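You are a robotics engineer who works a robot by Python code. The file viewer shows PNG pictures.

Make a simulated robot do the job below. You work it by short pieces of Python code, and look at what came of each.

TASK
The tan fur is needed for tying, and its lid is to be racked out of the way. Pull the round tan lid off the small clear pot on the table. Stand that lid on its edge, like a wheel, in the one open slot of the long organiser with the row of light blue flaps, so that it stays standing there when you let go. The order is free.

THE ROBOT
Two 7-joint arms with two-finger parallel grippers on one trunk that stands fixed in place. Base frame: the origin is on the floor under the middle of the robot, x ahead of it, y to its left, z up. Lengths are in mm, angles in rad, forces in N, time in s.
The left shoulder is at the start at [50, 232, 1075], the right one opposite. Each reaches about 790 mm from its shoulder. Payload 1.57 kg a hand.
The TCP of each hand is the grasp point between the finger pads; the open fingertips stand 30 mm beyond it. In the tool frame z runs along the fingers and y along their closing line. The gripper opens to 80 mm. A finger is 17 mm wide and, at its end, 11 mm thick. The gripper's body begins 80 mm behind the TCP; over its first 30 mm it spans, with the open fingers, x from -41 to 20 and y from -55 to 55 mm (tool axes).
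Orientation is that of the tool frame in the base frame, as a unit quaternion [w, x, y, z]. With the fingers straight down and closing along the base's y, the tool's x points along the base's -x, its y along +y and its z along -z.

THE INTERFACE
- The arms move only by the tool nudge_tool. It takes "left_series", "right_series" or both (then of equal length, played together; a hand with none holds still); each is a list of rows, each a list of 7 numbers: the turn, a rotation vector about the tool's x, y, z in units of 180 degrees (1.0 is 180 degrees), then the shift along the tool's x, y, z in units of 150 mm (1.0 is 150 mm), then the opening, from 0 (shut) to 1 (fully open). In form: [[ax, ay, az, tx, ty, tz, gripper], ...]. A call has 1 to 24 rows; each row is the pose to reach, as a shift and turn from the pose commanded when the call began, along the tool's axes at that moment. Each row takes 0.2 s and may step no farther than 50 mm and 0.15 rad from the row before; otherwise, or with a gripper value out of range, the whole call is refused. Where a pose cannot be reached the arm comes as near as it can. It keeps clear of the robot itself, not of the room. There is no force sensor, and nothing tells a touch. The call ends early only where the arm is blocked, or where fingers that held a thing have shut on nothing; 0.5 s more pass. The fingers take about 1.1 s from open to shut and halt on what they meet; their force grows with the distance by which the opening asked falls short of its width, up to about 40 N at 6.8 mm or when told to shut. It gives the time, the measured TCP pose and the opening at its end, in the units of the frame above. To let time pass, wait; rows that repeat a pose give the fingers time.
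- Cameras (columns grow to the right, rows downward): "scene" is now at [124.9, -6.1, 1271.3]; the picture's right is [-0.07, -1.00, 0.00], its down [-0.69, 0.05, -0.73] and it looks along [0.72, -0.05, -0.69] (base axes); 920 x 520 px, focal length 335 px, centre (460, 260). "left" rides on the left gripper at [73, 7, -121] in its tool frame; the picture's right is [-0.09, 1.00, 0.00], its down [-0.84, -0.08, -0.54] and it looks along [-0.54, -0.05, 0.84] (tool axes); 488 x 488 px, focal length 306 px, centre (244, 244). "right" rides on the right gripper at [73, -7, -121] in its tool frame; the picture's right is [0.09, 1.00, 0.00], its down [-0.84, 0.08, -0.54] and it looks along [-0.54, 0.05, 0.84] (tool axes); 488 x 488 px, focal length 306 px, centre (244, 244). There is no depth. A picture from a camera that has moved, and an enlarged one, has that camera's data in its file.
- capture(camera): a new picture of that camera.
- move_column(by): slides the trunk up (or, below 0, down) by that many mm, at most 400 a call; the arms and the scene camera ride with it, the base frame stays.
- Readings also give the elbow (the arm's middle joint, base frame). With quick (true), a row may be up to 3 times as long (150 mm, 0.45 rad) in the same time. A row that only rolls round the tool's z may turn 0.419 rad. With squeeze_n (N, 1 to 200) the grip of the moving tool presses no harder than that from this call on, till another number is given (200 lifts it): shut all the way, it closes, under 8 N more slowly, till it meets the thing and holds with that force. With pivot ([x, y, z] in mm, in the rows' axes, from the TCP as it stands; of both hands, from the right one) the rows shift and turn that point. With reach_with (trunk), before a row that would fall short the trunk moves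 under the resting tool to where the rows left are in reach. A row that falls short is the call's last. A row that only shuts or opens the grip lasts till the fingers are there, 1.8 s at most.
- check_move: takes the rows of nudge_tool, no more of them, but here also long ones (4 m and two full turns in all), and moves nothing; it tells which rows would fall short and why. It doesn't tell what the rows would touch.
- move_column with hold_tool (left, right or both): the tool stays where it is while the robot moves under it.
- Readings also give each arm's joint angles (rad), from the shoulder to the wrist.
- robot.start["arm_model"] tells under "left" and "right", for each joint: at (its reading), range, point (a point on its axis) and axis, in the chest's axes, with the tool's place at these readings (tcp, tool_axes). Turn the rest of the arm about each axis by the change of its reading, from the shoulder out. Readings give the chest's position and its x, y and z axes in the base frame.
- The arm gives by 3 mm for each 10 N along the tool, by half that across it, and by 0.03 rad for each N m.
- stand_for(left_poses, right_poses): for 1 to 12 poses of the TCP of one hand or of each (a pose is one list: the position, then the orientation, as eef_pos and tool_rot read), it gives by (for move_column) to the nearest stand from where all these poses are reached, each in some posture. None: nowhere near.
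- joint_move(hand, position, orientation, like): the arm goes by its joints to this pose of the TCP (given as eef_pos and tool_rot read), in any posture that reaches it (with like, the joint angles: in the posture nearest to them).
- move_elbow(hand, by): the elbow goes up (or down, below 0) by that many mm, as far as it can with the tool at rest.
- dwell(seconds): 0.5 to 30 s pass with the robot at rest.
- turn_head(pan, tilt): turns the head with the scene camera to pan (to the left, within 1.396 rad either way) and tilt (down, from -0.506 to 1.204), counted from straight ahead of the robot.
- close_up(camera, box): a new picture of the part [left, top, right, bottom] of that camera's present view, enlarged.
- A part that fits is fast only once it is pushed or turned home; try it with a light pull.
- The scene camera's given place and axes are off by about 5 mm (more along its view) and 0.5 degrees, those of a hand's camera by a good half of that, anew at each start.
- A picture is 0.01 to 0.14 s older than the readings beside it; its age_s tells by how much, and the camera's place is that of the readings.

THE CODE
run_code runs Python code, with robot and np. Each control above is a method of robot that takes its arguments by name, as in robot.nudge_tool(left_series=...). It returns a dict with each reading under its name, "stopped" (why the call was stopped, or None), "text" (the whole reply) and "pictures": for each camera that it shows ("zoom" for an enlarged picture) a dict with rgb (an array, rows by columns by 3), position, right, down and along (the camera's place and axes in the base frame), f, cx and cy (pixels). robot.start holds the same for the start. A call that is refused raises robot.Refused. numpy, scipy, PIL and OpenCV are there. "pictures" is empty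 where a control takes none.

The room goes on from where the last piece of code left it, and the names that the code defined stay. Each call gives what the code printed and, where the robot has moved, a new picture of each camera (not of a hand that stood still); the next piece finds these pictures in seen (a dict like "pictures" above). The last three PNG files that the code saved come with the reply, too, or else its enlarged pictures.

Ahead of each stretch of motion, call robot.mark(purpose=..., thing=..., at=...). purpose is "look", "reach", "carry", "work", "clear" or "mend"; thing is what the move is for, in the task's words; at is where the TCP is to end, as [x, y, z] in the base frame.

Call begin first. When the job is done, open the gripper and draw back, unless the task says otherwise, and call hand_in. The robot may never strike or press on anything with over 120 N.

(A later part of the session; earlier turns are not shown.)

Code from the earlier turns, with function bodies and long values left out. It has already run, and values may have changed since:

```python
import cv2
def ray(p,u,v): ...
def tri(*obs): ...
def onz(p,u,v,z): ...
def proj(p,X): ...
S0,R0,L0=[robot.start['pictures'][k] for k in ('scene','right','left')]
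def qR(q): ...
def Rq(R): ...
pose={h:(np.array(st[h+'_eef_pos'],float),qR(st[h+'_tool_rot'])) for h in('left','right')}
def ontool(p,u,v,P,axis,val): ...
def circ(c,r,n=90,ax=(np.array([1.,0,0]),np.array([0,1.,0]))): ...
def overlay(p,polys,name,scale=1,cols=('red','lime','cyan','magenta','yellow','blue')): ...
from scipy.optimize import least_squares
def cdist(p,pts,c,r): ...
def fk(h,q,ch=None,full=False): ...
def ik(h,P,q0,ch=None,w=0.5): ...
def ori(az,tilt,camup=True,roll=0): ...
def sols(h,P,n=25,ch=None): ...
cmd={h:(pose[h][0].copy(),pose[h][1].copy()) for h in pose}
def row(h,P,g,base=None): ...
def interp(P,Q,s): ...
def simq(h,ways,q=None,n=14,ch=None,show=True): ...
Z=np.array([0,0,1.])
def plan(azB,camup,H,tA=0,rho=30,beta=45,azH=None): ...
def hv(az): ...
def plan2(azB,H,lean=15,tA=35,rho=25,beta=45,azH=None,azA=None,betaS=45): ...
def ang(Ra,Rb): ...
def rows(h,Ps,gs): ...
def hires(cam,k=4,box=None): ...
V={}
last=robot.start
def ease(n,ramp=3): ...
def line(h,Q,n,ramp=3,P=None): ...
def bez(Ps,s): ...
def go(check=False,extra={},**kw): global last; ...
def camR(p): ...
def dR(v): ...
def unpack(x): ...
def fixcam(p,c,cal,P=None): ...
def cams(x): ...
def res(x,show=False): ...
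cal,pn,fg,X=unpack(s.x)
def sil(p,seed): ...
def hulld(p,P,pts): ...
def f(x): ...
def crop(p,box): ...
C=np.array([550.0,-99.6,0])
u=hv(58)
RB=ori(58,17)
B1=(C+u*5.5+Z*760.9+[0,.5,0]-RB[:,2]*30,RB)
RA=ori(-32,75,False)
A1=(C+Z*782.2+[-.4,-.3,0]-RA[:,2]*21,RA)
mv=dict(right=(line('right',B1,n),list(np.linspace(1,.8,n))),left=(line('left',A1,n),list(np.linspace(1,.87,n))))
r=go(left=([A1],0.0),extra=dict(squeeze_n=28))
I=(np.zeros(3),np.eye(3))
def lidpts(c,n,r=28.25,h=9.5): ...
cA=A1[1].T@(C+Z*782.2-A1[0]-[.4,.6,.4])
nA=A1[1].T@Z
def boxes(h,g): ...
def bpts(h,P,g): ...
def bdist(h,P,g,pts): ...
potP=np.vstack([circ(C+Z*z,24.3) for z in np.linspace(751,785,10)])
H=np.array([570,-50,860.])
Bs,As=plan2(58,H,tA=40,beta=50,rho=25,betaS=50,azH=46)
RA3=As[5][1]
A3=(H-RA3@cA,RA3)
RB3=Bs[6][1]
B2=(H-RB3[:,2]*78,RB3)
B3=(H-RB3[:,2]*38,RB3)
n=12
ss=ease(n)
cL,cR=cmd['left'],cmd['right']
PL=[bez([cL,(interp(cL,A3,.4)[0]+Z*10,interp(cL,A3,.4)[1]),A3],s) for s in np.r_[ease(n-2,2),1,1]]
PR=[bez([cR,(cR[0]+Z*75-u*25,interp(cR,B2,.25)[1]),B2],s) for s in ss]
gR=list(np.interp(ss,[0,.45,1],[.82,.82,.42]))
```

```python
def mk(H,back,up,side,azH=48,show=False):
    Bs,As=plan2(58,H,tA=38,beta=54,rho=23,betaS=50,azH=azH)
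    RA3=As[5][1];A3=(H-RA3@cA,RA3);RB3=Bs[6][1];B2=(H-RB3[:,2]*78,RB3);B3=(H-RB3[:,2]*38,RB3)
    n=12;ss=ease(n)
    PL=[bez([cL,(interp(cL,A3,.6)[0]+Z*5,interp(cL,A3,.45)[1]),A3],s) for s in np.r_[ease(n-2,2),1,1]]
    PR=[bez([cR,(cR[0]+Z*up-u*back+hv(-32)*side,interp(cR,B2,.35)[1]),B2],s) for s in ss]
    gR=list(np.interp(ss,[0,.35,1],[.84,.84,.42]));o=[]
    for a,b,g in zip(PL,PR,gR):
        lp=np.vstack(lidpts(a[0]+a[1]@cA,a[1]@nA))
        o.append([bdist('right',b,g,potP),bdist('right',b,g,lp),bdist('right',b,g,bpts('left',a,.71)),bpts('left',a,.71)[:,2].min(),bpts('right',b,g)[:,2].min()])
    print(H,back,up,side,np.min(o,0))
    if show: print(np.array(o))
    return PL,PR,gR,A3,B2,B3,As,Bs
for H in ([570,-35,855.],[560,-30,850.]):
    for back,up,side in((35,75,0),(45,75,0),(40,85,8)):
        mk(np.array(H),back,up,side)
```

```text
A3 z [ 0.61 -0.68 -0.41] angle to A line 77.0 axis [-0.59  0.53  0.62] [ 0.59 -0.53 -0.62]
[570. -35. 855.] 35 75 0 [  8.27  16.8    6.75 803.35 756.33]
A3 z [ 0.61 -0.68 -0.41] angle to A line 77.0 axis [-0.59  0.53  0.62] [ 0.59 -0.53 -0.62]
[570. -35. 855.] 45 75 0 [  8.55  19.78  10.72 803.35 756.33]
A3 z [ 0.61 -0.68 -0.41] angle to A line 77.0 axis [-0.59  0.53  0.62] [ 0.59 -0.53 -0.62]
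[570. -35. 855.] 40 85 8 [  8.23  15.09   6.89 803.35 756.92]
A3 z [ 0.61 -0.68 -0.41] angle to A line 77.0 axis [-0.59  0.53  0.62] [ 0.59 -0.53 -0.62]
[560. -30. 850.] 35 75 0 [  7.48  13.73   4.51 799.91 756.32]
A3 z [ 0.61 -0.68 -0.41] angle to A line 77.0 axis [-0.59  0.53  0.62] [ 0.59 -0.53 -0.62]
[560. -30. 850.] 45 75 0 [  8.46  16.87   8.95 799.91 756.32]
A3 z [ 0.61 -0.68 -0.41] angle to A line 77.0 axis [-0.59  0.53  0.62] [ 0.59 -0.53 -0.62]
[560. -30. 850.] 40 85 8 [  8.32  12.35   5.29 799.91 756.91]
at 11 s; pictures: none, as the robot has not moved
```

```python
H=np.array([575,-38,862.])
PL,PR,gR,A3,B2,B3,As,Bs=mk(H,52,65,-3,show=True)
ok=go(check=True,left=(PL+[A3]+As[7:],0.),right=(PR+[B3]+Bs[7:],gR+[.42]*4))
clear=min(bdist('right',b,g,bpts('left',a,.71)) for a,b,g in zip(PL,PR,gR))
if ok and clear>11:
    robot.mark(purpose='clear',thing='small clear pot',at=[float(x) for x in PR[3][0]])
    go(right=([cmd['right']],0.84))
    robot.mark(purpose='reach',thing='round tan lid',at=[float(x) for x in B3[0]])
    go(left=(PL,0.),right=(PR,gR))
```

```text
A3 z [ 0.61 -0.68 -0.41] angle to A line 77.0 axis [-0.59  0.53  0.62] [ 0.59 -0.53 -0.62]
[575. -38. 862.] 52 65 -3 [  8.23  22.07  15.59 803.74 755.75]
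[[  8.63  29.03  30.7  803.74 755.75]
 [  8.23  29.62  28.79 808.41 761.71]
 [  8.72  27.22  26.49 813.87 770.7 ]
 [ 10.18  26.59  22.2  818.93 781.29]
 [ 13.97  28.93  17.81 823.59 792.31]
 [ 23.43  30.07  17.91 827.87 804.18]
 [ 33.89  29.41  15.59 831.78 816.78]
 [ 45.72  27.53  19.65 826.91 830.19]
 [ 59.63  24.19  26.07 816.86 844.53]
 [ 72.74  22.07  32.01 811.91 857.64]
 [ 82.13  22.88  36.46 811.91 866.82]
 [ 87.09  23.14  37.22 811.91 871.55]]
every row is in reach
t: 11.9
left_eef_pos: [544.1, -96.2, 833.1]
left_tool_rot: [0.125, 0.275, 0.953, -0.036]
left_finger_gap: 56.7
left_joint angles: [1.504, -0.161, -1.616, 0.869, 1.419, -1.272, 0.492]
left_elbow: [335.4, 163.5, 1056.8]
right_eef_pos: [537.6, -119.2, 770.3]
right_tool_rot: [-0.287, 0.703, 0.39, 0.521]
right_finger_gap: 67.3
right_joint angles: [0.663, 0.787, -1.052, 1.473, -0.789, 0.41, -1.482]
right_elbow: [191.5, -431.4, 908.2]
right joints allow a turn about the tool's z of: [5.934, -1.745]
trunk travel left (down, up): [-244.0, 199.0]
chest position: [0.2, -1.1, 1074.6]
chest axes: [[1.0, 0.0, 0.0], [0.0, 1.0, 0.0], [0.0, 0.0, 1.0]]
head pan, tilt: [-0.072, 0.757]
right err [-0.11 -0.43  0.63] [-0.09 -0.14 -0.08]
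t: 14.8
left_eef_pos: [562.0, -22.6, 870.1]
left_tool_rot: [0.526, 0.47, 0.696, -0.135]
left_finger_gap: 56.7
left_joint angles: [1.302, 0.548, -1.62, 1.669, 0.52, -0.382, 0.55]
left_elbow: [299.3, 369.2, 1005.1]
right_eef_pos: [573.4, -97.4, 911.5]
right_tool_rot: [-0.402, 0.863, 0.273, 0.14]
right_finger_gap: 35.4
right_joint angles: [1.471, 0.574, -1.497, 1.063, -0.834, 1.166, -0.316]
right_elbow: [309.6, -376.5, 1053.1]
left joints allow a turn about the tool's z of: [5.411, -3.665]
right joints allow a turn about the tool's z of: [3.84, -2.793]
trunk travel left (down, up): [-244.0, 199.0]
chest position: [-0.5, -1.2, 1078.3]
chest axes: [[1.0, 0.0, 0.0], [0.0, 1.0, 0.0001], [0.0, -0.0001, 1.0]]
head pan, tilt: [-0.072, 0.757]
left err [-0.2   0.61 -0.66] [ 0.12  0.18 -0.04]
right err [ 0.21  0.67 -0.23] [-0.01  0.15 -0.05]
at 15 s; pictures: scene, right, left
```

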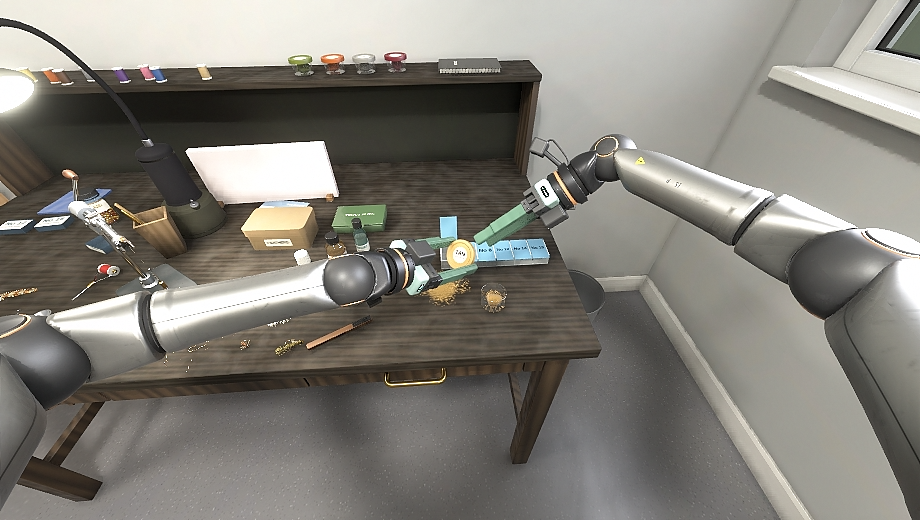

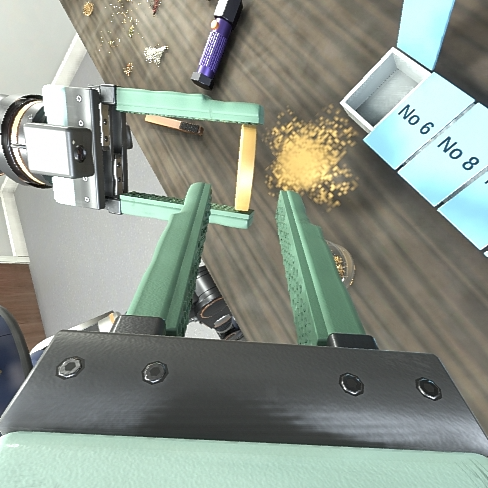

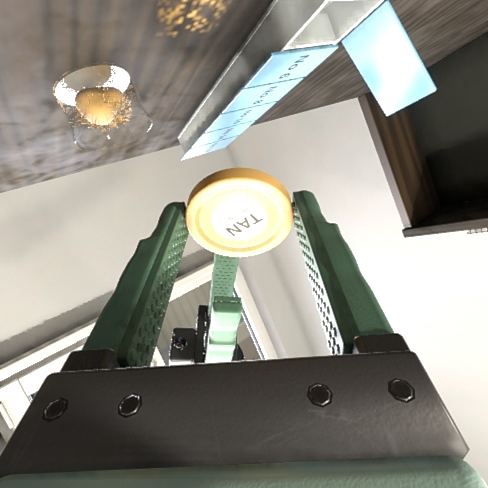

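```python
zr=robot.close_up(camera='right',box=[183,110,305,232])['pictures']['zoom']
zs=robot.close_up(camera='scene',box=[400,205,554,292])['pictures']['zoom']
def rel(PA,PB,c,n): return PB[1].T@(PA[0]+PA[1]@c-PB[0]),PB[1].T@PA[1]@n
cB,nB=rel(pose['left'],pose['right'],cA,nA);print(cB,nB)
kr=fixcam(zr,'R',cal,I)
overlay(kr,lidpts(cB,nB),'a.png',2)
overlay(fixcam(zs,'S',cal),lidpts(pose['left'][0]+pose['left'][1]@cA,pose['left'][1]@nA),'b.png')
```

```text
[-0.53  0.1  78.28] [ 0. -1. -0.]
at 15 s; pictures: a.png, b.png
```

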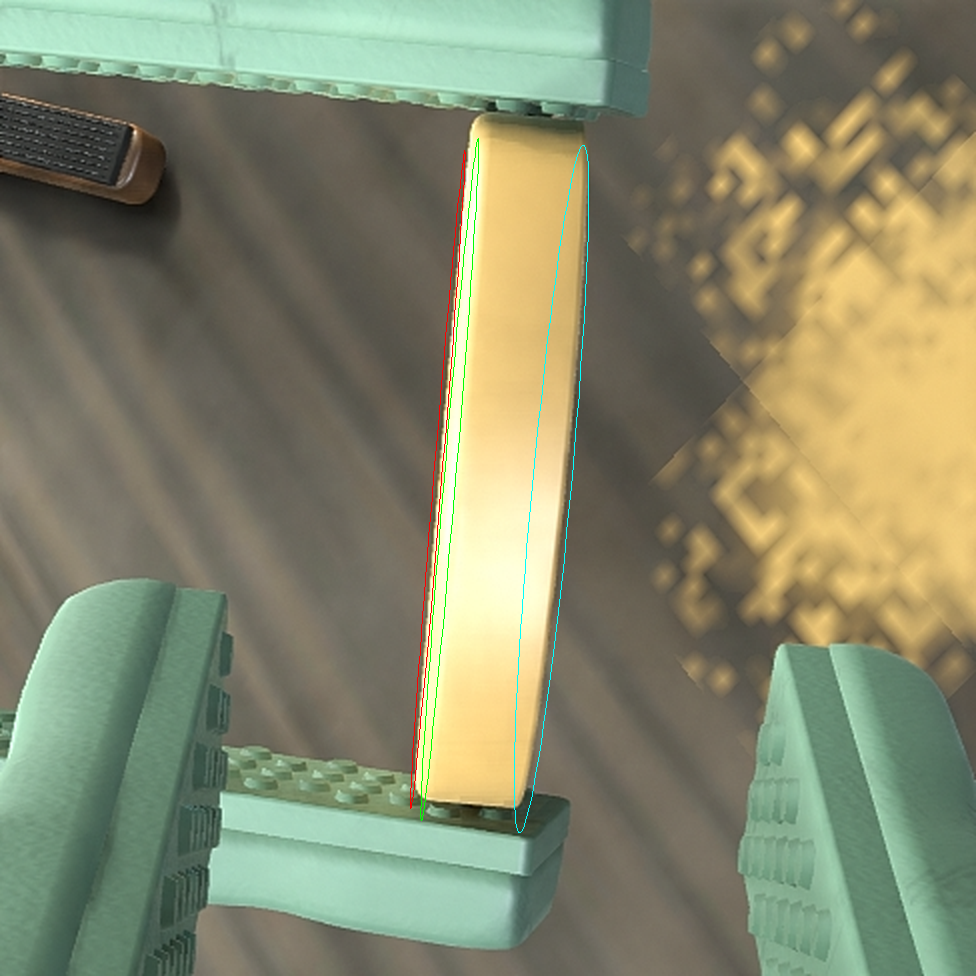

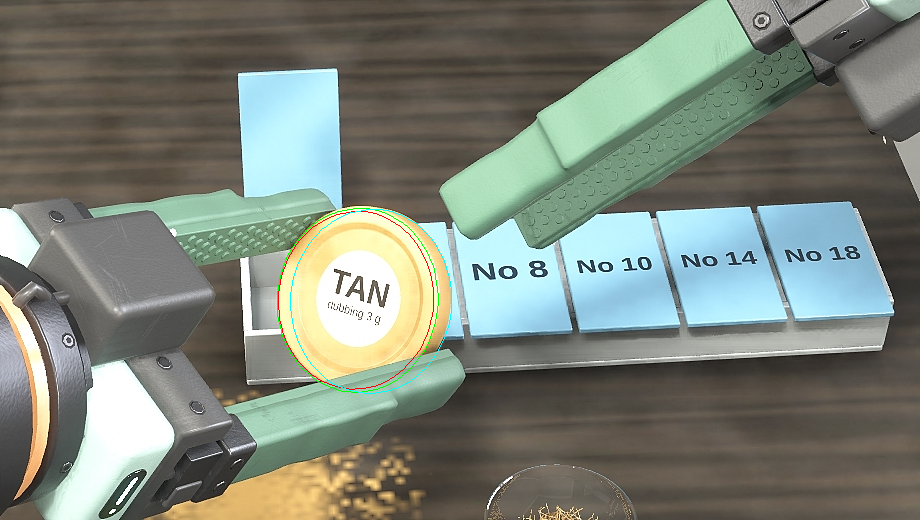

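```python
B3=(B2[0]+B2[1]@np.array([1.3,0,41]),B2[1])
robot.mark(purpose='reach',thing='round tan lid',at=[float(x) for x in B3[0]])
r=go(right=(line('right',B3,5,2),[.42,.40,.36,.32,.28]))
if r['stopped'] is None:
    go(right=([B3],0.),extra=dict(squeeze_n=12))
zr=robot.close_up(camera='right',box=[183,130,305,252])['pictures']['zoom']
zl=robot.close_up(camera='left',box=[180,150,302,272])['pictures']['zoom']
cB,nB=rel(pose['left'],pose['right'],cA,nA);print(cB,nB)
overlay(fixcam(zr,'R',cal,I),lidpts(cB,nB),'a.png',2)
overlay(fixcam(zl,'L',cal,I),lidpts(cA,nA),'b.png',2)
```

```text
t: 16.0
left_eef_pos: [562.0, -22.7, 870.2]
left_tool_rot: [0.526, 0.47, 0.696, -0.135]
left_finger_gap: 56.7
left_joint angles: [1.304, 0.548, -1.62, 1.669, 0.52, -0.384, 0.55]
left_elbow: [303.3, 368.3, 1008.4]
right_eef_pos: [575.6, -66.3, 885.6]
right_tool_rot: [-0.402, 0.863, 0.273, 0.14]
right_finger_gap: 22.7
right_joint angles: [1.428, 0.499, -1.506, 1.031, -0.855, 1.101, -0.316]
right_elbow: [314.6, -355.8, 1038.3]
right joints allow a turn about the tool's z of: [3.84, -2.793]
trunk travel left (down, up): [-244.0, 199.0]
chest position: [-0.5, -1.1, 1078.3]
chest axes: [[1.0, 0.0, 0.0], [0.0, 1.0, -0.0001], [0.0, 0.0001, 1.0]]
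head pan, tilt: [-0.072, 0.757]
right err [ 0.4  -0.27 -0.59] [-0.01  0.15 -0.05]
t: 17.4
left_eef_pos: [562.2, -22.7, 869.9]
left_tool_rot: [0.526, 0.47, 0.696, -0.136]
left_finger_gap: 56.7
left_joint angles: [1.304, 0.548, -1.621, 1.667, 0.52, -0.384, 0.55]
left_elbow: [302.0, 367.6, 1011.2]
right_eef_pos: [575.3, -66.0, 885.7]
right_tool_rot: [-0.402, 0.863, 0.273, 0.14]
right_finger_gap: 9.0
right_joint angles: [1.428, 0.499, -1.506, 1.033, -0.855, 1.101, -0.316]
right_elbow: [314.6, -355.8, 1038.3]
right joints allow a turn about the tool's z of: [3.84, -2.793]
trunk travel left (down, up): [-244.0, 199.0]
chest position: [-0.5, -1.2, 1078.3]
chest axes: [[1.0, 0.0, 0.0], [0.0, 1.0, 0.0], [0.0, 0.0, 1.0]]
head pan, tilt: [-0.072, 0.757]
right err [ 0.1   0.03 -0.49] [-0.01  0.15 -0.05]
[-1.42 -0.06 37.63] [ 0. -1. -0.]
at 17 s; pictures: scene, right, a.png, b.png
```

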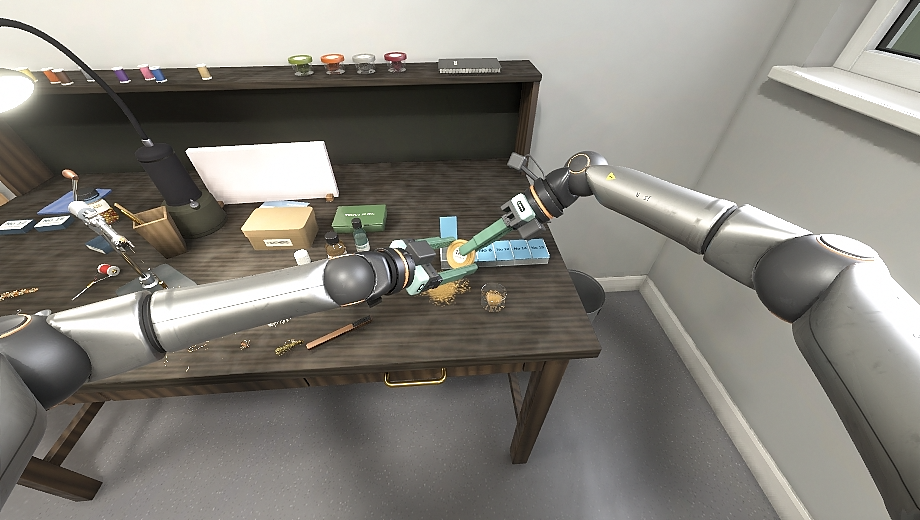

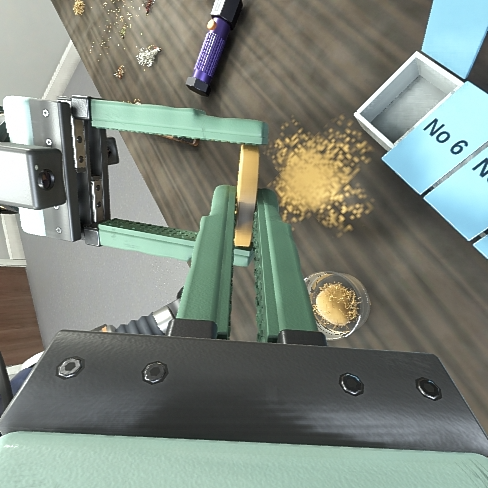

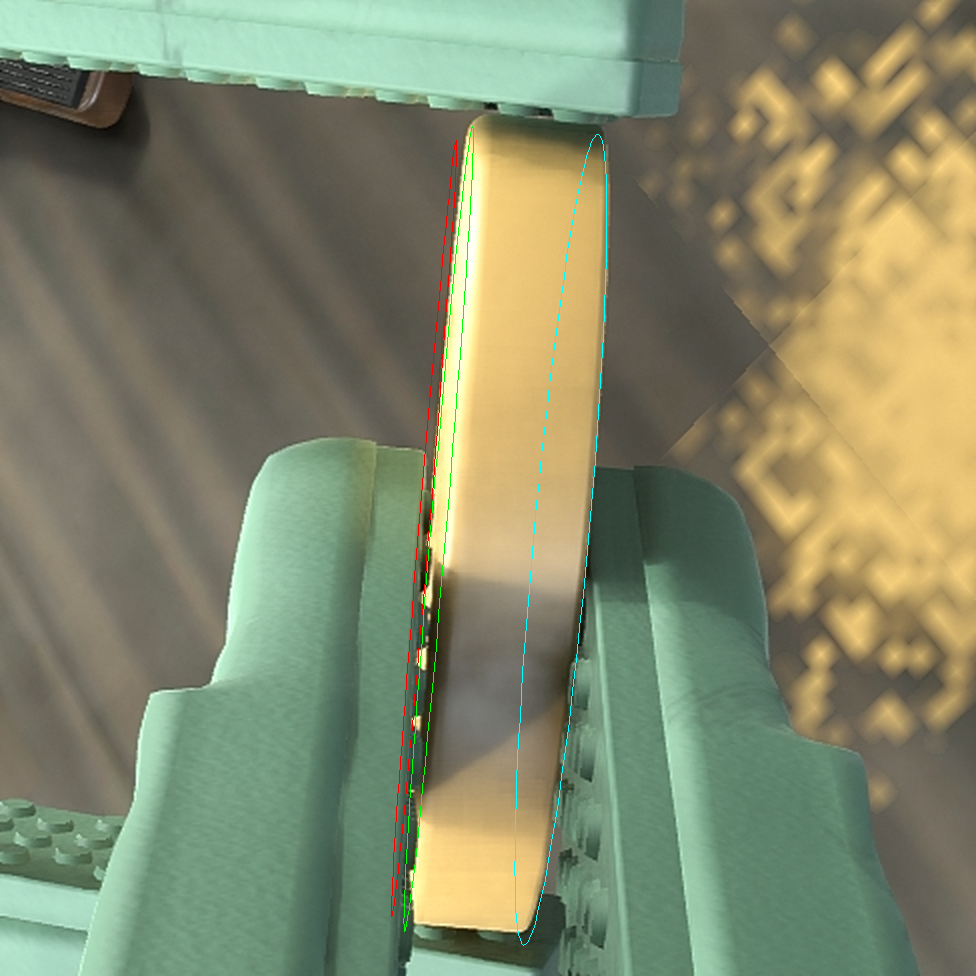

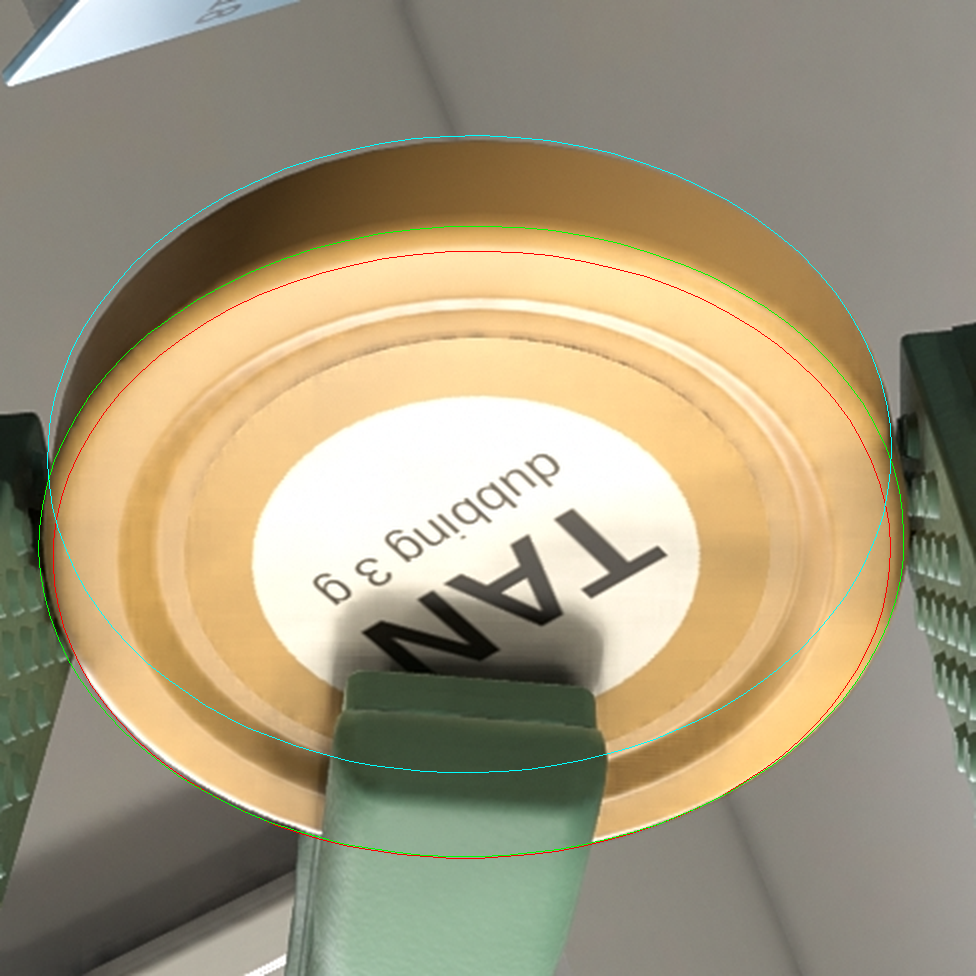

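```python
kl=fixcam(zl,'L',cal,I)
def onpl(p,uv,c,n):
    o,d=ray(p,*uv);return o+d*((c-o)@n)/(d@n)
tipm=np.mean([onpl(kl,uv,cA+nA*5.1,nA) for uv in[(345,672),(595,688)]],0)
labm=np.mean([onpl(kl,uv,cA+nA*2.7,nA) for uv in[(252,556),(699,556)]],0)
print('lid centre from tip',pose['right'][1].T@pose['left'][1]@(cA-tipm),pose['right'][1].T@pose['left'][1]@(labm-tipm))
cB=np.array([-.5,0,38.5]);nB=np.array([0,-1.,0])
SLOT=np.array([680.3,-21.5,790.6]);RS=ori(0,52)
B4=(SLOT+Z*17-RS@cB,RS)
cL,cR=cmd['left'],cmd['right']
RA4=dR(np.array([.5,.85,0])*14)@dR([0,0,6])@cL[1];A4=(np.array([535,105,915.]),RA4)
k=fixcam(seen['left'] if 'left' in seen else L0,'L',cal,A4);print('slot in left cam',proj(k,SLOT),k['position'])
n=14
PL=[bez([cL,(cL[0]-cL[1][:,2]*65,cL[1]),A4],s) for s in np.r_[ease(8,2),[1]*6]]
PR=[bez([cR,(B4[0]+[-8,0,38],interp(cR,B4,.75)[1]),B4],s) for s in np.r_[0,0,ease(12)]]
PR=[(p[0],interp(cR,B4,s)[1]) for p,s in zip(PR,np.r_[0,0,ease(10,2),1,1])]
for a,b in zip(PL,PR):
    lp=np.vstack(lidpts(b[0]+b[1]@cB,b[1]@nB));bp=bpts('left',a,.9)
    print('lid-left',round(bdist('left',a,.9,lp),1),'hands',round(bdist('right',b,.12,bp),1),'left minz',bp[bp[:,2].argmin()].round(),'lid',(b[0]+b[1]@cB).round())
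clear=min(bdist('right',b,.12,bpts('left',a,.9)) for a,b in zip(PL,PR))
if go(check=True,left=(PL,.9),right=(PR,0.)) and clear>11:
    robot.mark(purpose='clear',thing='round tan lid',at=[float(x) for x in A4[0]])
    r=go(left=([cL],.9))
    if 7<r['right_finger_gap']<11:
        robot.mark(purpose='carry',thing='round tan lid',at=[float(x) for x in SLOT-RS@cB])
        go(left=(PL,.9),right=(PR,0.))
```

```text
lid centre from tip [-57.93   4.91  96.77] [-9.18  2.35 38.3 ]
slot in left cam [256.32 141.04] [455.61 223.93 933.55]
lid-left 7.4 hands 25.7 left minz [473.  89. 815.] lid [576. -37. 861.]
lid-left 12.5 hands 24.9 left minz [464. 101. 823.] lid [576. -37. 861.]
lid-left 32.3 hands 34.7 left minz [454. 118. 833.] lid [582. -35. 860.]
lid-left 57.0 hands 54.8 left minz [445. 137. 844.] lid [593. -31. 857.]
lid-left 82.3 hands 75.3 left minz [439. 157. 857.] lid [608. -27. 853.]
lid-left 106.7 hands 95.2 left minz [434. 179. 871.] lid [624. -23. 848.]
lid-left 127.0 hands 92.9 left minz [512.  56. 878.] lid [638. -20. 843.]
lid-left 140.4 hands 83.9 left minz [513.  67. 880.] lid [650. -19. 838.]
lid-left 147.5 hands 69.9 left minz [513.  67. 880.] lid [660. -19. 832.]
lid-left 154.4 hands 58.8 left minz [513.  67. 880.] lid [669. -20. 826.]
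lid-left 158.9 hands 48.7 left minz [513.  67. 880.] lid [675. -21. 820.]
lid-left 163.0 hands 42.8 left minz [513.  67. 880.] lid [678. -22. 814.]
lid-left 165.6 hands 42.5 left minz [513.  67. 880.] lid [680. -22. 810.]
lid-left 167.0 hands 42.4 left minz [513.  67. 880.] lid [680. -22. 808.]
every row is in reach
t: 18.2
left_eef_pos: [562.8, -24.4, 871.7]
left_tool_rot: [0.526, 0.47, 0.696, -0.136]
left_finger_gap: 71.8
left_joint angles: [1.306, 0.548, -1.621, 1.669, 0.524, -0.386, 0.548]
left_elbow: [302.0, 367.6, 1011.2]
right_eef_pos: [575.6, -66.5, 885.4]
right_tool_rot: [-0.402, 0.863, 0.273, 0.14]
right_finger_gap: 9.0
right_joint angles: [1.428, 0.499, -1.506, 1.031, -0.855, 1.101, -0.316]
right_elbow: [315.9, -356.1, 1040.8]
left joints allow a turn about the tool's z of: [5.411, -3.665]
trunk travel left (down, up): [-244.0, 199.0]
chest position: [-0.5, -1.2, 1078.3]
chest axes: [[1.0, 0.0, 0.0], [0.0, 1.0, 0.0], [0.0, 0.0, 1.0]]
head pan, tilt: [-0.072, 0.757]
left err [ 0.6  -1.19  0.94] [ 0.04  0.24 -0.1 ]
t: 21.4
left_eef_pos: [534.4, 105.5, 916.1]
left_tool_rot: [0.431, 0.451, 0.774, -0.109]
left_finger_gap: 71.8
left_joint angles: [1.773, 0.874, -1.936, 1.913, 1.196, -0.463, 0.25]
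left_elbow: [249.8, 448.2, 1108.2]
right_eef_pos: [656.1, -22.8, 837.4]
right_tool_rot: [0.0, 0.946, 0.001, 0.325]
right_finger_gap: 9.0
right_joint angles: [1.737, -0.017, -2.206, 1.011, -1.749, 0.808, 1.264]
right_elbow: [342.1, -215.1, 1109.1]
left joints allow a turn about the tool's z of: [4.538, -2.967]
right joints allow a turn about the tool's z of: [1.745, -4.189]
trunk travel left (down, up): [-244.0, 199.0]
chest position: [-0.1, 0.4, 1074.3]
chest axes: [[1.0, 0.0, -0.0001], [0.0, 1.0, 0.0], [0.0001, 0.0, 1.0]]
head pan, tilt: [-0.072, 0.757]
left err [-0.6  0.5  1.1] [-0.25 -0.13 -0.17]
right err [-0.89 -1.3  -0.85] [-0.04  0.08  0.11]
at 21 s; pictures: scene, right, left
```

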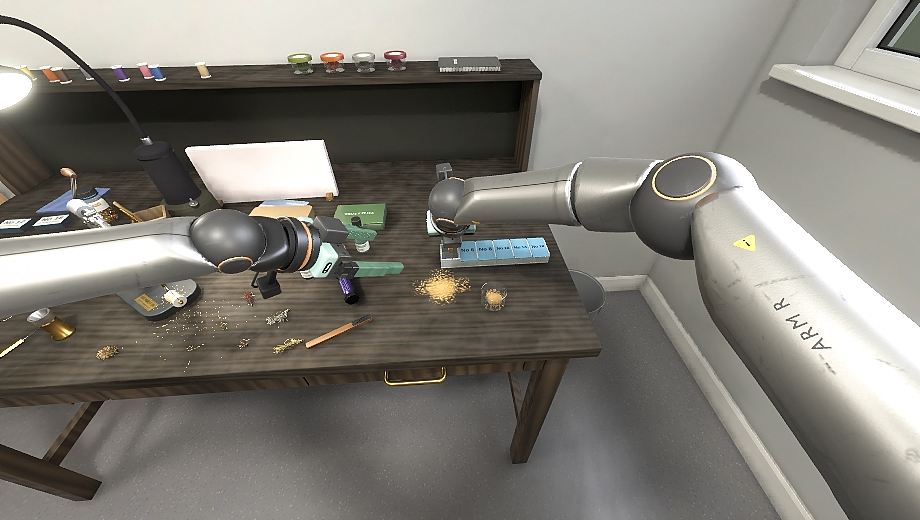

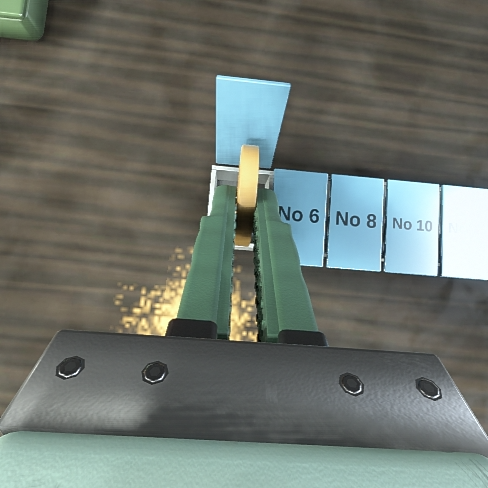

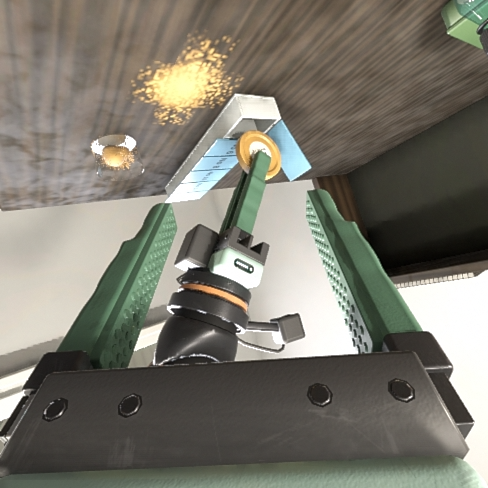

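```python
zr=robot.close_up(camera='right',box=[183,135,305,257])['pictures']['zoom']
zl=robot.close_up(camera='left',box=[215,85,315,185])['pictures']['zoom']
rimO=np.array([[653.7,-42,775.2],[653.7,0,775.2],[706.9,0,775.2],[706.9,-42,775.2]])
rimI=np.array([[656.7,-38.5,775.2],[656.7,-3,775.2],[703.9,-3,775.2],[703.9,-38.5,775.2],[656.7,-38.5,775.2]])
flap=np.array([X['fBL'],X['fTL'],X['fTR']])
def lidpts(c,n,r=28.1,h=9.0):
    n=n/np.linalg.norm(n);a=np.cross(n,[.3,.5,.81]);a/=np.linalg.norm(a);b=np.cross(n,a)
    return [circ(c+n*h/2,r-1.2,ax=(a,b)),circ(c+n*(h/2-1.2),r,ax=(a,b)),circ(c-n*(h/2-.4),r,ax=(a,b))]
kr=fixcam(zr,'R',cal,cmd['right']);kl=fixcam(zl,'L',cal,pose['left'])
P=lidpts(cmd['right'][0]+cmd['right'][1]@cB,cmd['right'][1]@nB)+[rimO,rimI,flap]
overlay(kr,P,'a.png',2);overlay(kl,P,'b.png',2);overlay(kl,[],'c.png',2)
```

```text
at 21 s; pictures: a.png, b.png, c.png
```

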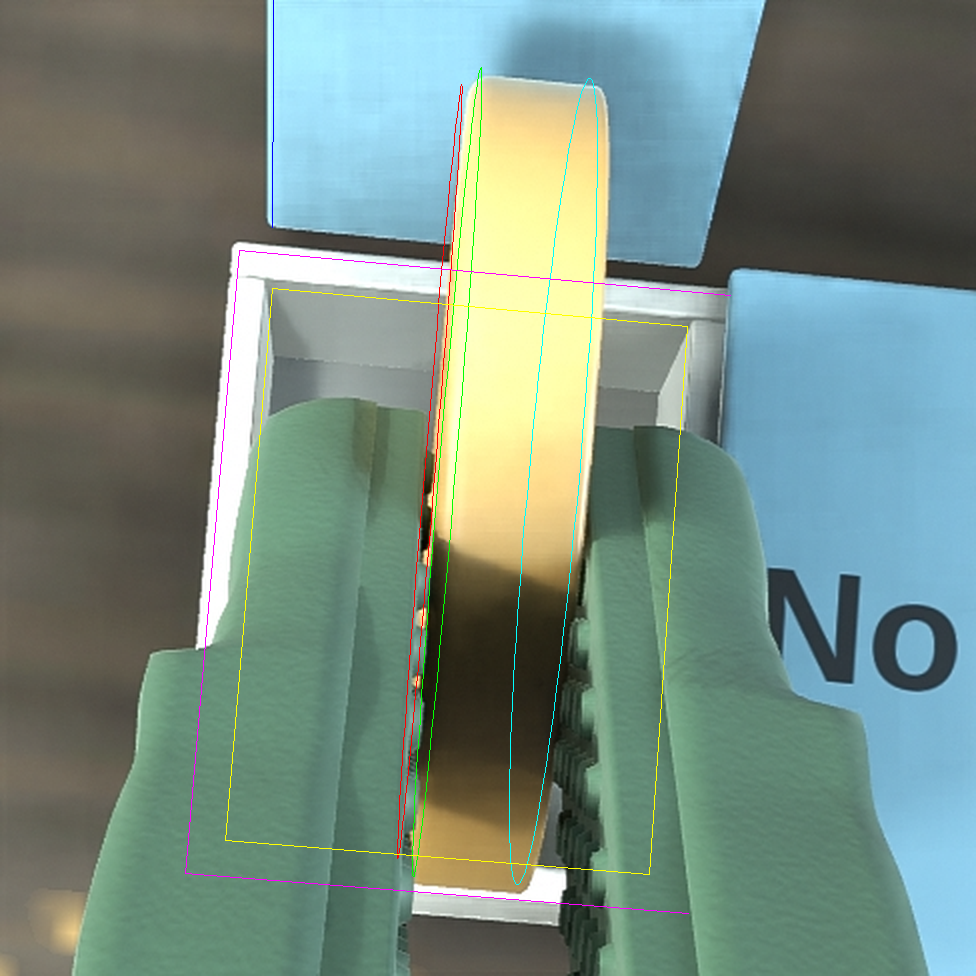

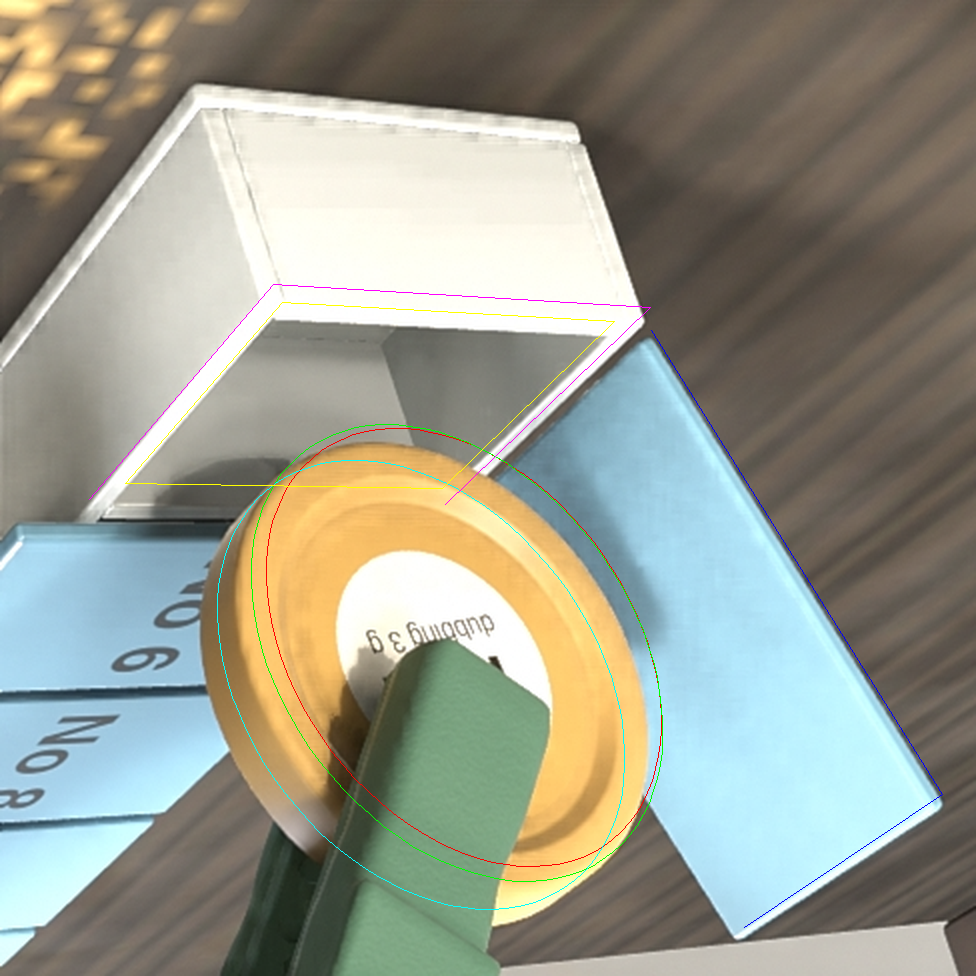

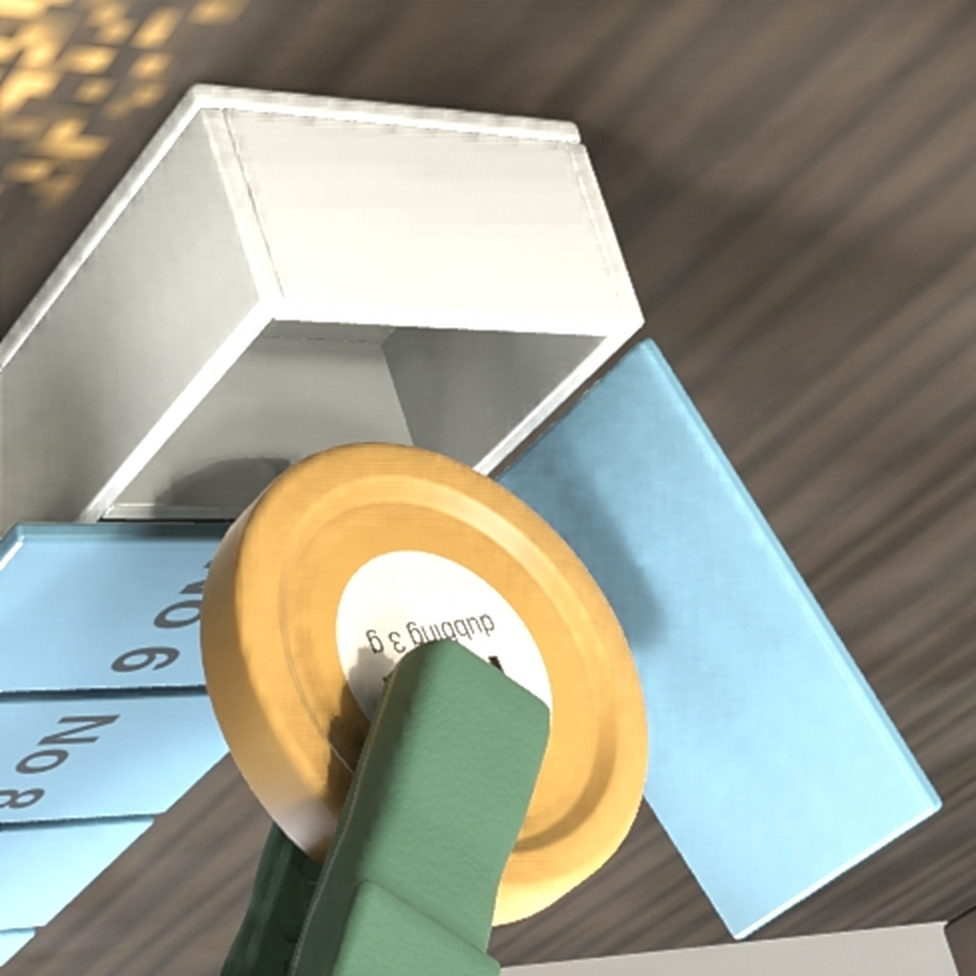

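```python
def pert(p,x):
    q=dict(p);R=dR(x[3:6])@camR(p);q.update(position=p['position']+x[:3],right=R[:,0],down=R[:,1],along=R[:,2]);return q
lidL=np.array([(201,620),(212,560),(240,515),(290,468),(330,448),(375,442),(430,450),(490,477),(560,540),(615,620),(647,730),(643,800),(615,850),(560,900),(500,925),(300,848),(255,790),(215,705)])/2
lidR=np.array([(484,76),(595,86),(415,883),(520,892),(609,170),(598,400),(466,110),(446,340)])/2
def f(x):
    a=pert(kr,x[:6]);b=pert(kl,x[6:12]);c=x[12:15];Lh,w=x[15:17]
    x0,x1=680.3-Lh,680.3+Lh;zt=775.2;r=[]
    for P,uv in (((x1+w,0,zt),(233,242)),((x1,-w,zt),(264,278)),((x1,x[17],zt),(692,321)),(X['fBL'],(268,226))):
        r+=list(proj(a,P)-np.array(uv)/2)
    r+=[proj(a,(x0-w,-21,750.4))[1]-919/2]
    for P,uv in (((x0,-w,zt),(275,320)),((x1,-w,zt),(603,337)),((x1+w,0,zt),(644,322)),((x0-w,0,750.4),(195,85)),((x1+w,0,750.4),(576,122)),(X['fBL'],(650,338)),(X['fTL'],(940,806)),(X['fTR'],(738,938)),((x0,x[17],zt),(110,504))):
        r+=list(proj(b,P)-np.array(uv)/2)
    lp=np.vstack(lidpts(c,np.array([x[18],1,x[19]]),r=x[20]))
    r+=list(hulld(b,lp,lidL))+list(hulld(a,lp,lidR))
    r+=list(x[:12]/np.tile([1,1,1,.25,.25,.25],2))+list(x[18:20]/.01)
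    return np.array(r)
s3=least_squares(f,np.r_[np.zeros(12),SLOT+Z*17,24,3,-38.5,0,0,28.1],loss='soft_l1')
print(s3.x[:12],s3.x[12:18],np.degrees(s3.x[18:20]),s3.x[20],np.abs(s3.fun).max(),np.std(s3.fun))
print('seat z',775.2+np.sqrt(s3.x[20]**2-s3.x[15]**2))
```

```text
[-0.13 -0.3  -0.26 -0.11 -0.01  0.06 -0.02 -0.18 -1.29  0.19 -0.21  0.11] [679.74 -22.62 807.47  23.95   3.04 -39.51] [0.2  0.14] 28.231146751050755 3.357220951938416 1.0144198616989675
seat z 790.1430540073391
at 21 s; pictures: none, as the robot has not moved
```

```python
B5=(B4[0]+[.6,.7,-18.1],RS)
robot.mark(purpose='carry',thing='round tan lid',at=[float(x) for x in B5[0]])
go(right=([interp(B4,B5,s) for s in (.2,.5,.75,.9,.97,1)],0.))
zr2=robot.close_up(camera='right',box=[183,135,305,257])['pictures']['zoom']
zl2=robot.close_up(camera='left',box=[215,85,315,185])['pictures']['zoom']
klf=pert(kl,s3.x[6:12]);krf=pert(kr,s3.x[:6]);krf['position']=krf['position']+B5[0]-B4[0]
seat=np.array([680.3,-21.9,790.15])
rimI=np.array([[656.35,-39.5,775.2],[656.35,-3,775.2],[704.25,-3,775.2],[704.25,-39.5,775.2],[656.35,-39.5,775.2]])
P=lidpts(seat,np.array([0,1.,0]),28.23)+[rimI,flap]
overlay(dict(krf,rgb=zr2['rgb']),P,'a.png',2);overlay(dict(klf,rgb=zl2['rgb']),P,'b.png',2)
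```

```text
t: 22.7
left_eef_pos: [534.1, 105.5, 916.2]
left_tool_rot: [0.432, 0.45, 0.774, -0.108]
left_finger_gap: 71.8
left_joint angles: [1.77, 0.874, -1.936, 1.913, 1.19, -0.461, 0.253]
left_elbow: [250.1, 445.6, 1109.2]
right_eef_pos: [657.7, -21.5, 822.4]
right_tool_rot: [0.0, 0.945, 0.0, 0.326]
right_finger_gap: 9.0
right_joint angles: [1.669, -0.012, -2.152, 0.977, -1.831, 0.824, 1.265]
right_elbow: [345.6, -212.9, 1092.0]
right joints allow a turn about the tool's z of: [1.745, -4.189]
trunk travel left (down, up): [-244.0, 199.0]
chest position: [-0.1, -0.3, 1075.2]
chest axes: [[1.0, 0.0, 0.0004], [0.0, 1.0, 0.0], [-0.0004, 0.0, 1.0]]
head pan, tilt: [-0.072, 0.757]
right err [ 0.11 -0.7   2.25] [ 0.   -0.07  0.  ]
at 23 s; pictures: scene, right, a.png, b.png
```

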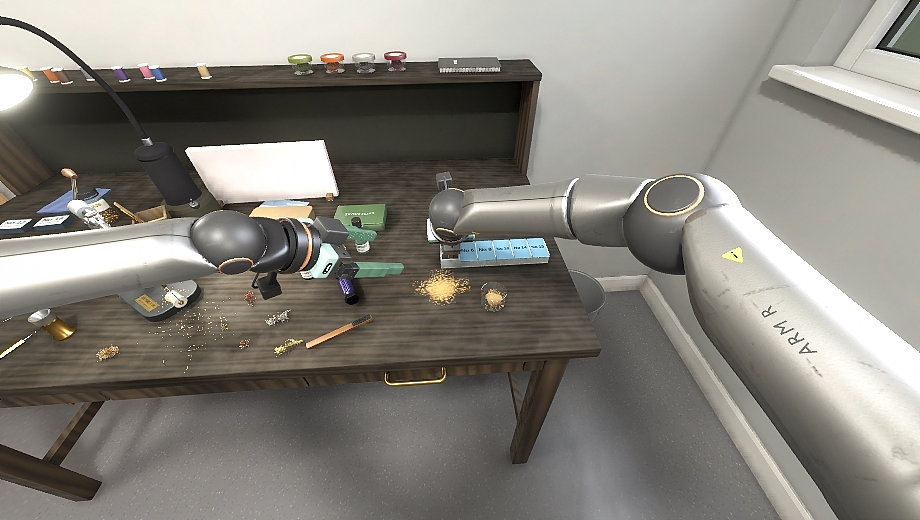

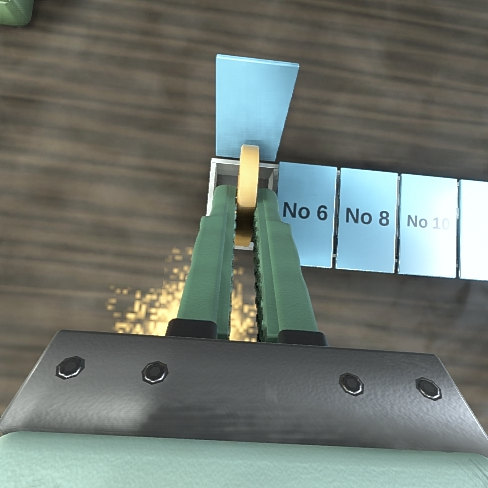

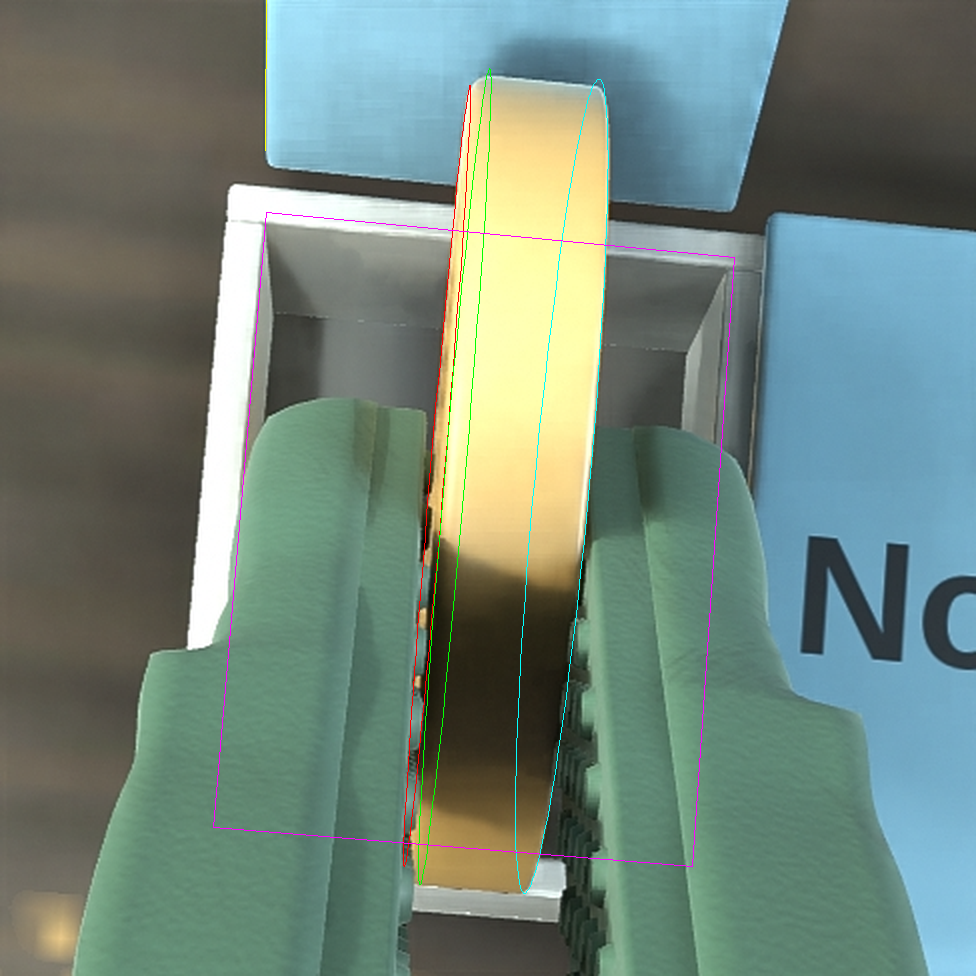

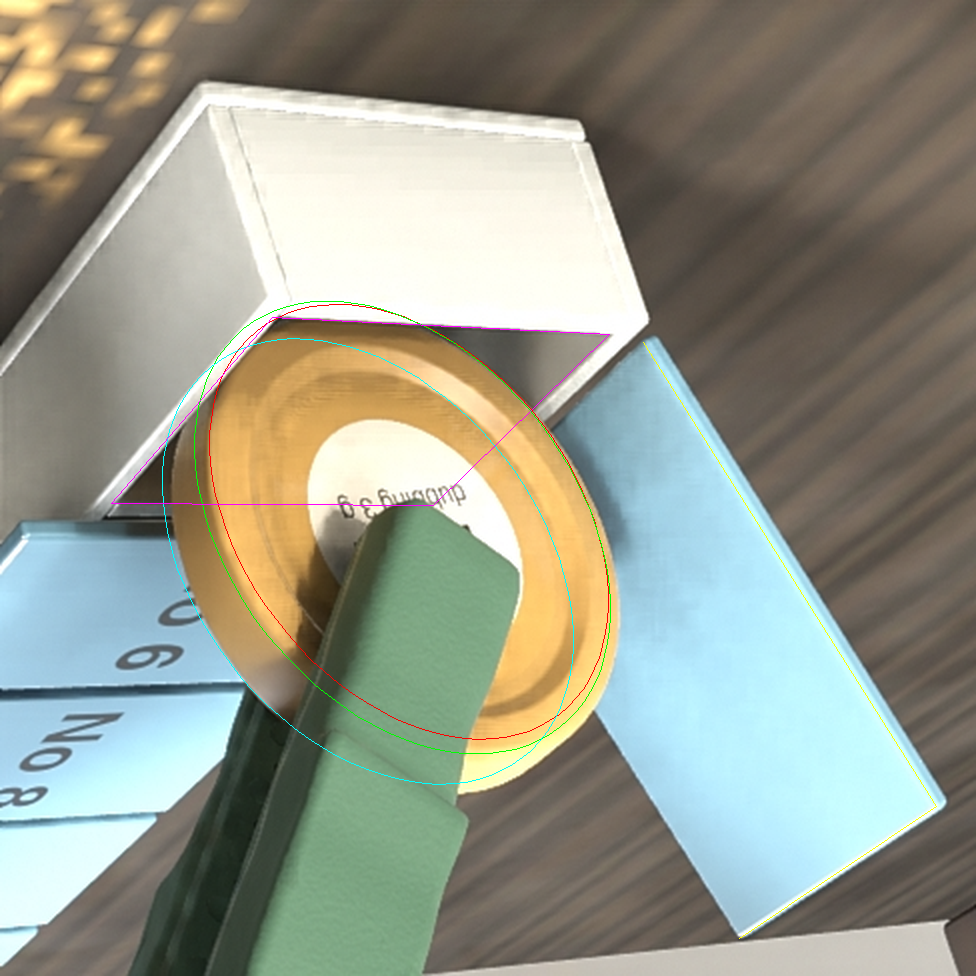

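```python
def shift(a,b,box,m=40):
    A=cv2.cvtColor(cv2.resize(a['rgb'].astype(np.uint8),None,fx=2,fy=2,interpolation=cv2.INTER_CUBIC),cv2.COLOR_RGB2GRAY)
    B=cv2.cvtColor(cv2.resize(b['rgb'].astype(np.uint8),None,fx=2,fy=2,interpolation=cv2.INTER_CUBIC),cv2.COLOR_RGB2GRAY)
    x0,y0,x1,y1=box;xa,ya=max(0,x0-m),max(0,y0-m)
    r=cv2.matchTemplate(B[ya:y1+m,xa:x1+m],A[y0:y1,x0:x1],cv2.TM_CCOEFF_NORMED);_,v,_,l=cv2.minMaxLoc(r)
    return np.array([l[0]+xa-x0,l[1]+ya-y0]),round(v,2)
Lp=[(275,320),(603,337),(644,322),(195,85),(576,122),(650,338),(940,806),(738,938),(110,504)]
Lp2=[]
for p in Lp:
    d,v=shift(zl,zl2,(p[0]-22,p[1]-22,p[0]+22,p[1]+22),14);Lp2.append(np.array(p)+d);print(p,d,v)
print('lid in hand',shift(zr,zr2,(450,60,630,120),15),shift(zr,zr2,(415,860,550,900),15))
lidL2=np.array([(172,500),(181,565),(215,640),(260,693),(294,723),(465,793),(520,780),(570,747),(604,695),(620,610),(603,515),(560,435),(500,372),(440,335)])/2
Lh,w,yr,rr=23.95,3.04,-39.5,28.23
def f(x):
    a=pert(krf,x[:6]);b=pert(klf,x[6:12]);c=x[12:15]
    x0,x1=680.3-Lh,680.3+Lh;zt=775.2;r=[]
    for P,uv in (((x1+w,0,zt),(229,184)),((x1,-w,zt),(263,224)),((x1,yr,zt),(729,268)),(X['fBL'],(267,166))):
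        r+=list(proj(a,P)-np.array(uv)/2)
    r+=[proj(a,(x0-w,-21,750.4))[1]-915/2]
    for P,uv in zip(((x0,-w,zt),(x1,-w,zt),(x1+w,0,zt),(x0-w,0,750.4),(x1+w,0,750.4),X['fBL'],X['fTL'],X['fTR'],(x0,yr,zt)),Lp2):
        r+=list(proj(b,P)-np.array(uv)/2)
    lp=np.vstack(lidpts(c,np.array([x[15],1,x[16]]),r=rr))
    r+=list(hulld(b,lp,lidL2))+list(hulld(a,lp,lidR))
    r+=list(x[:12]/np.tile([1.5,1.5,1.5,.25,.25,.25],2))+list(x[15:17]/.01)
    return np.array(r)
s4=least_squares(f,np.r_[np.zeros(12),seat,0,0],loss='soft_l1');print(s4.x[:12],s4.x[12:15],np.degrees(s4.x[15:]),np.std(s4.fun))
c=s4.x[12:15];print('distance to the two rim edges',np.hypot(c[0]-656.35,c[2]-775.2),np.hypot(c[0]-704.25,c[2]-775.2))
print('cam',zr2['position']-zr['position'],B5[0]-B4[0])
robot.close_up(camera='left',box=[222,108,252,138]);robot.close_up(camera='scene',box=[430,238,475,270]);
```

```text
(275, 320) [ 6 -3] 0.98
(603, 337) [ 5 -2] 0.99
(644, 322) [ 5 -2] 1.0
(195, 85) [ 6 -3] 0.99
(576, 122) [ 5 -2] 1.0
(650, 338) [ 5 -2] 0.99
(940, 806) [ 4 -2] 1.0
(738, 938) [ 4 -2] 0.97
(110, 504) [ 4 -2] 0.8
lid in hand (array([0, 0]), 0.96) (array([0, 0]), 0.75)
[ 0.55  0.05  1.84 -0.05  0.05 -0.   -0.26 -0.92 -1.5  -0.09 -0.17  0.  ] [680.71 -22.   791.35] [0.02 0.15] 1.23885323618238
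distance to the two rim edges 29.223265817871393 28.550664936703473
cam [  0.3   1.1 -16.4] [  0.6   0.7 -18.1]
at 23 s; pictures: 130_zoom.png, 131_zoom.png
```

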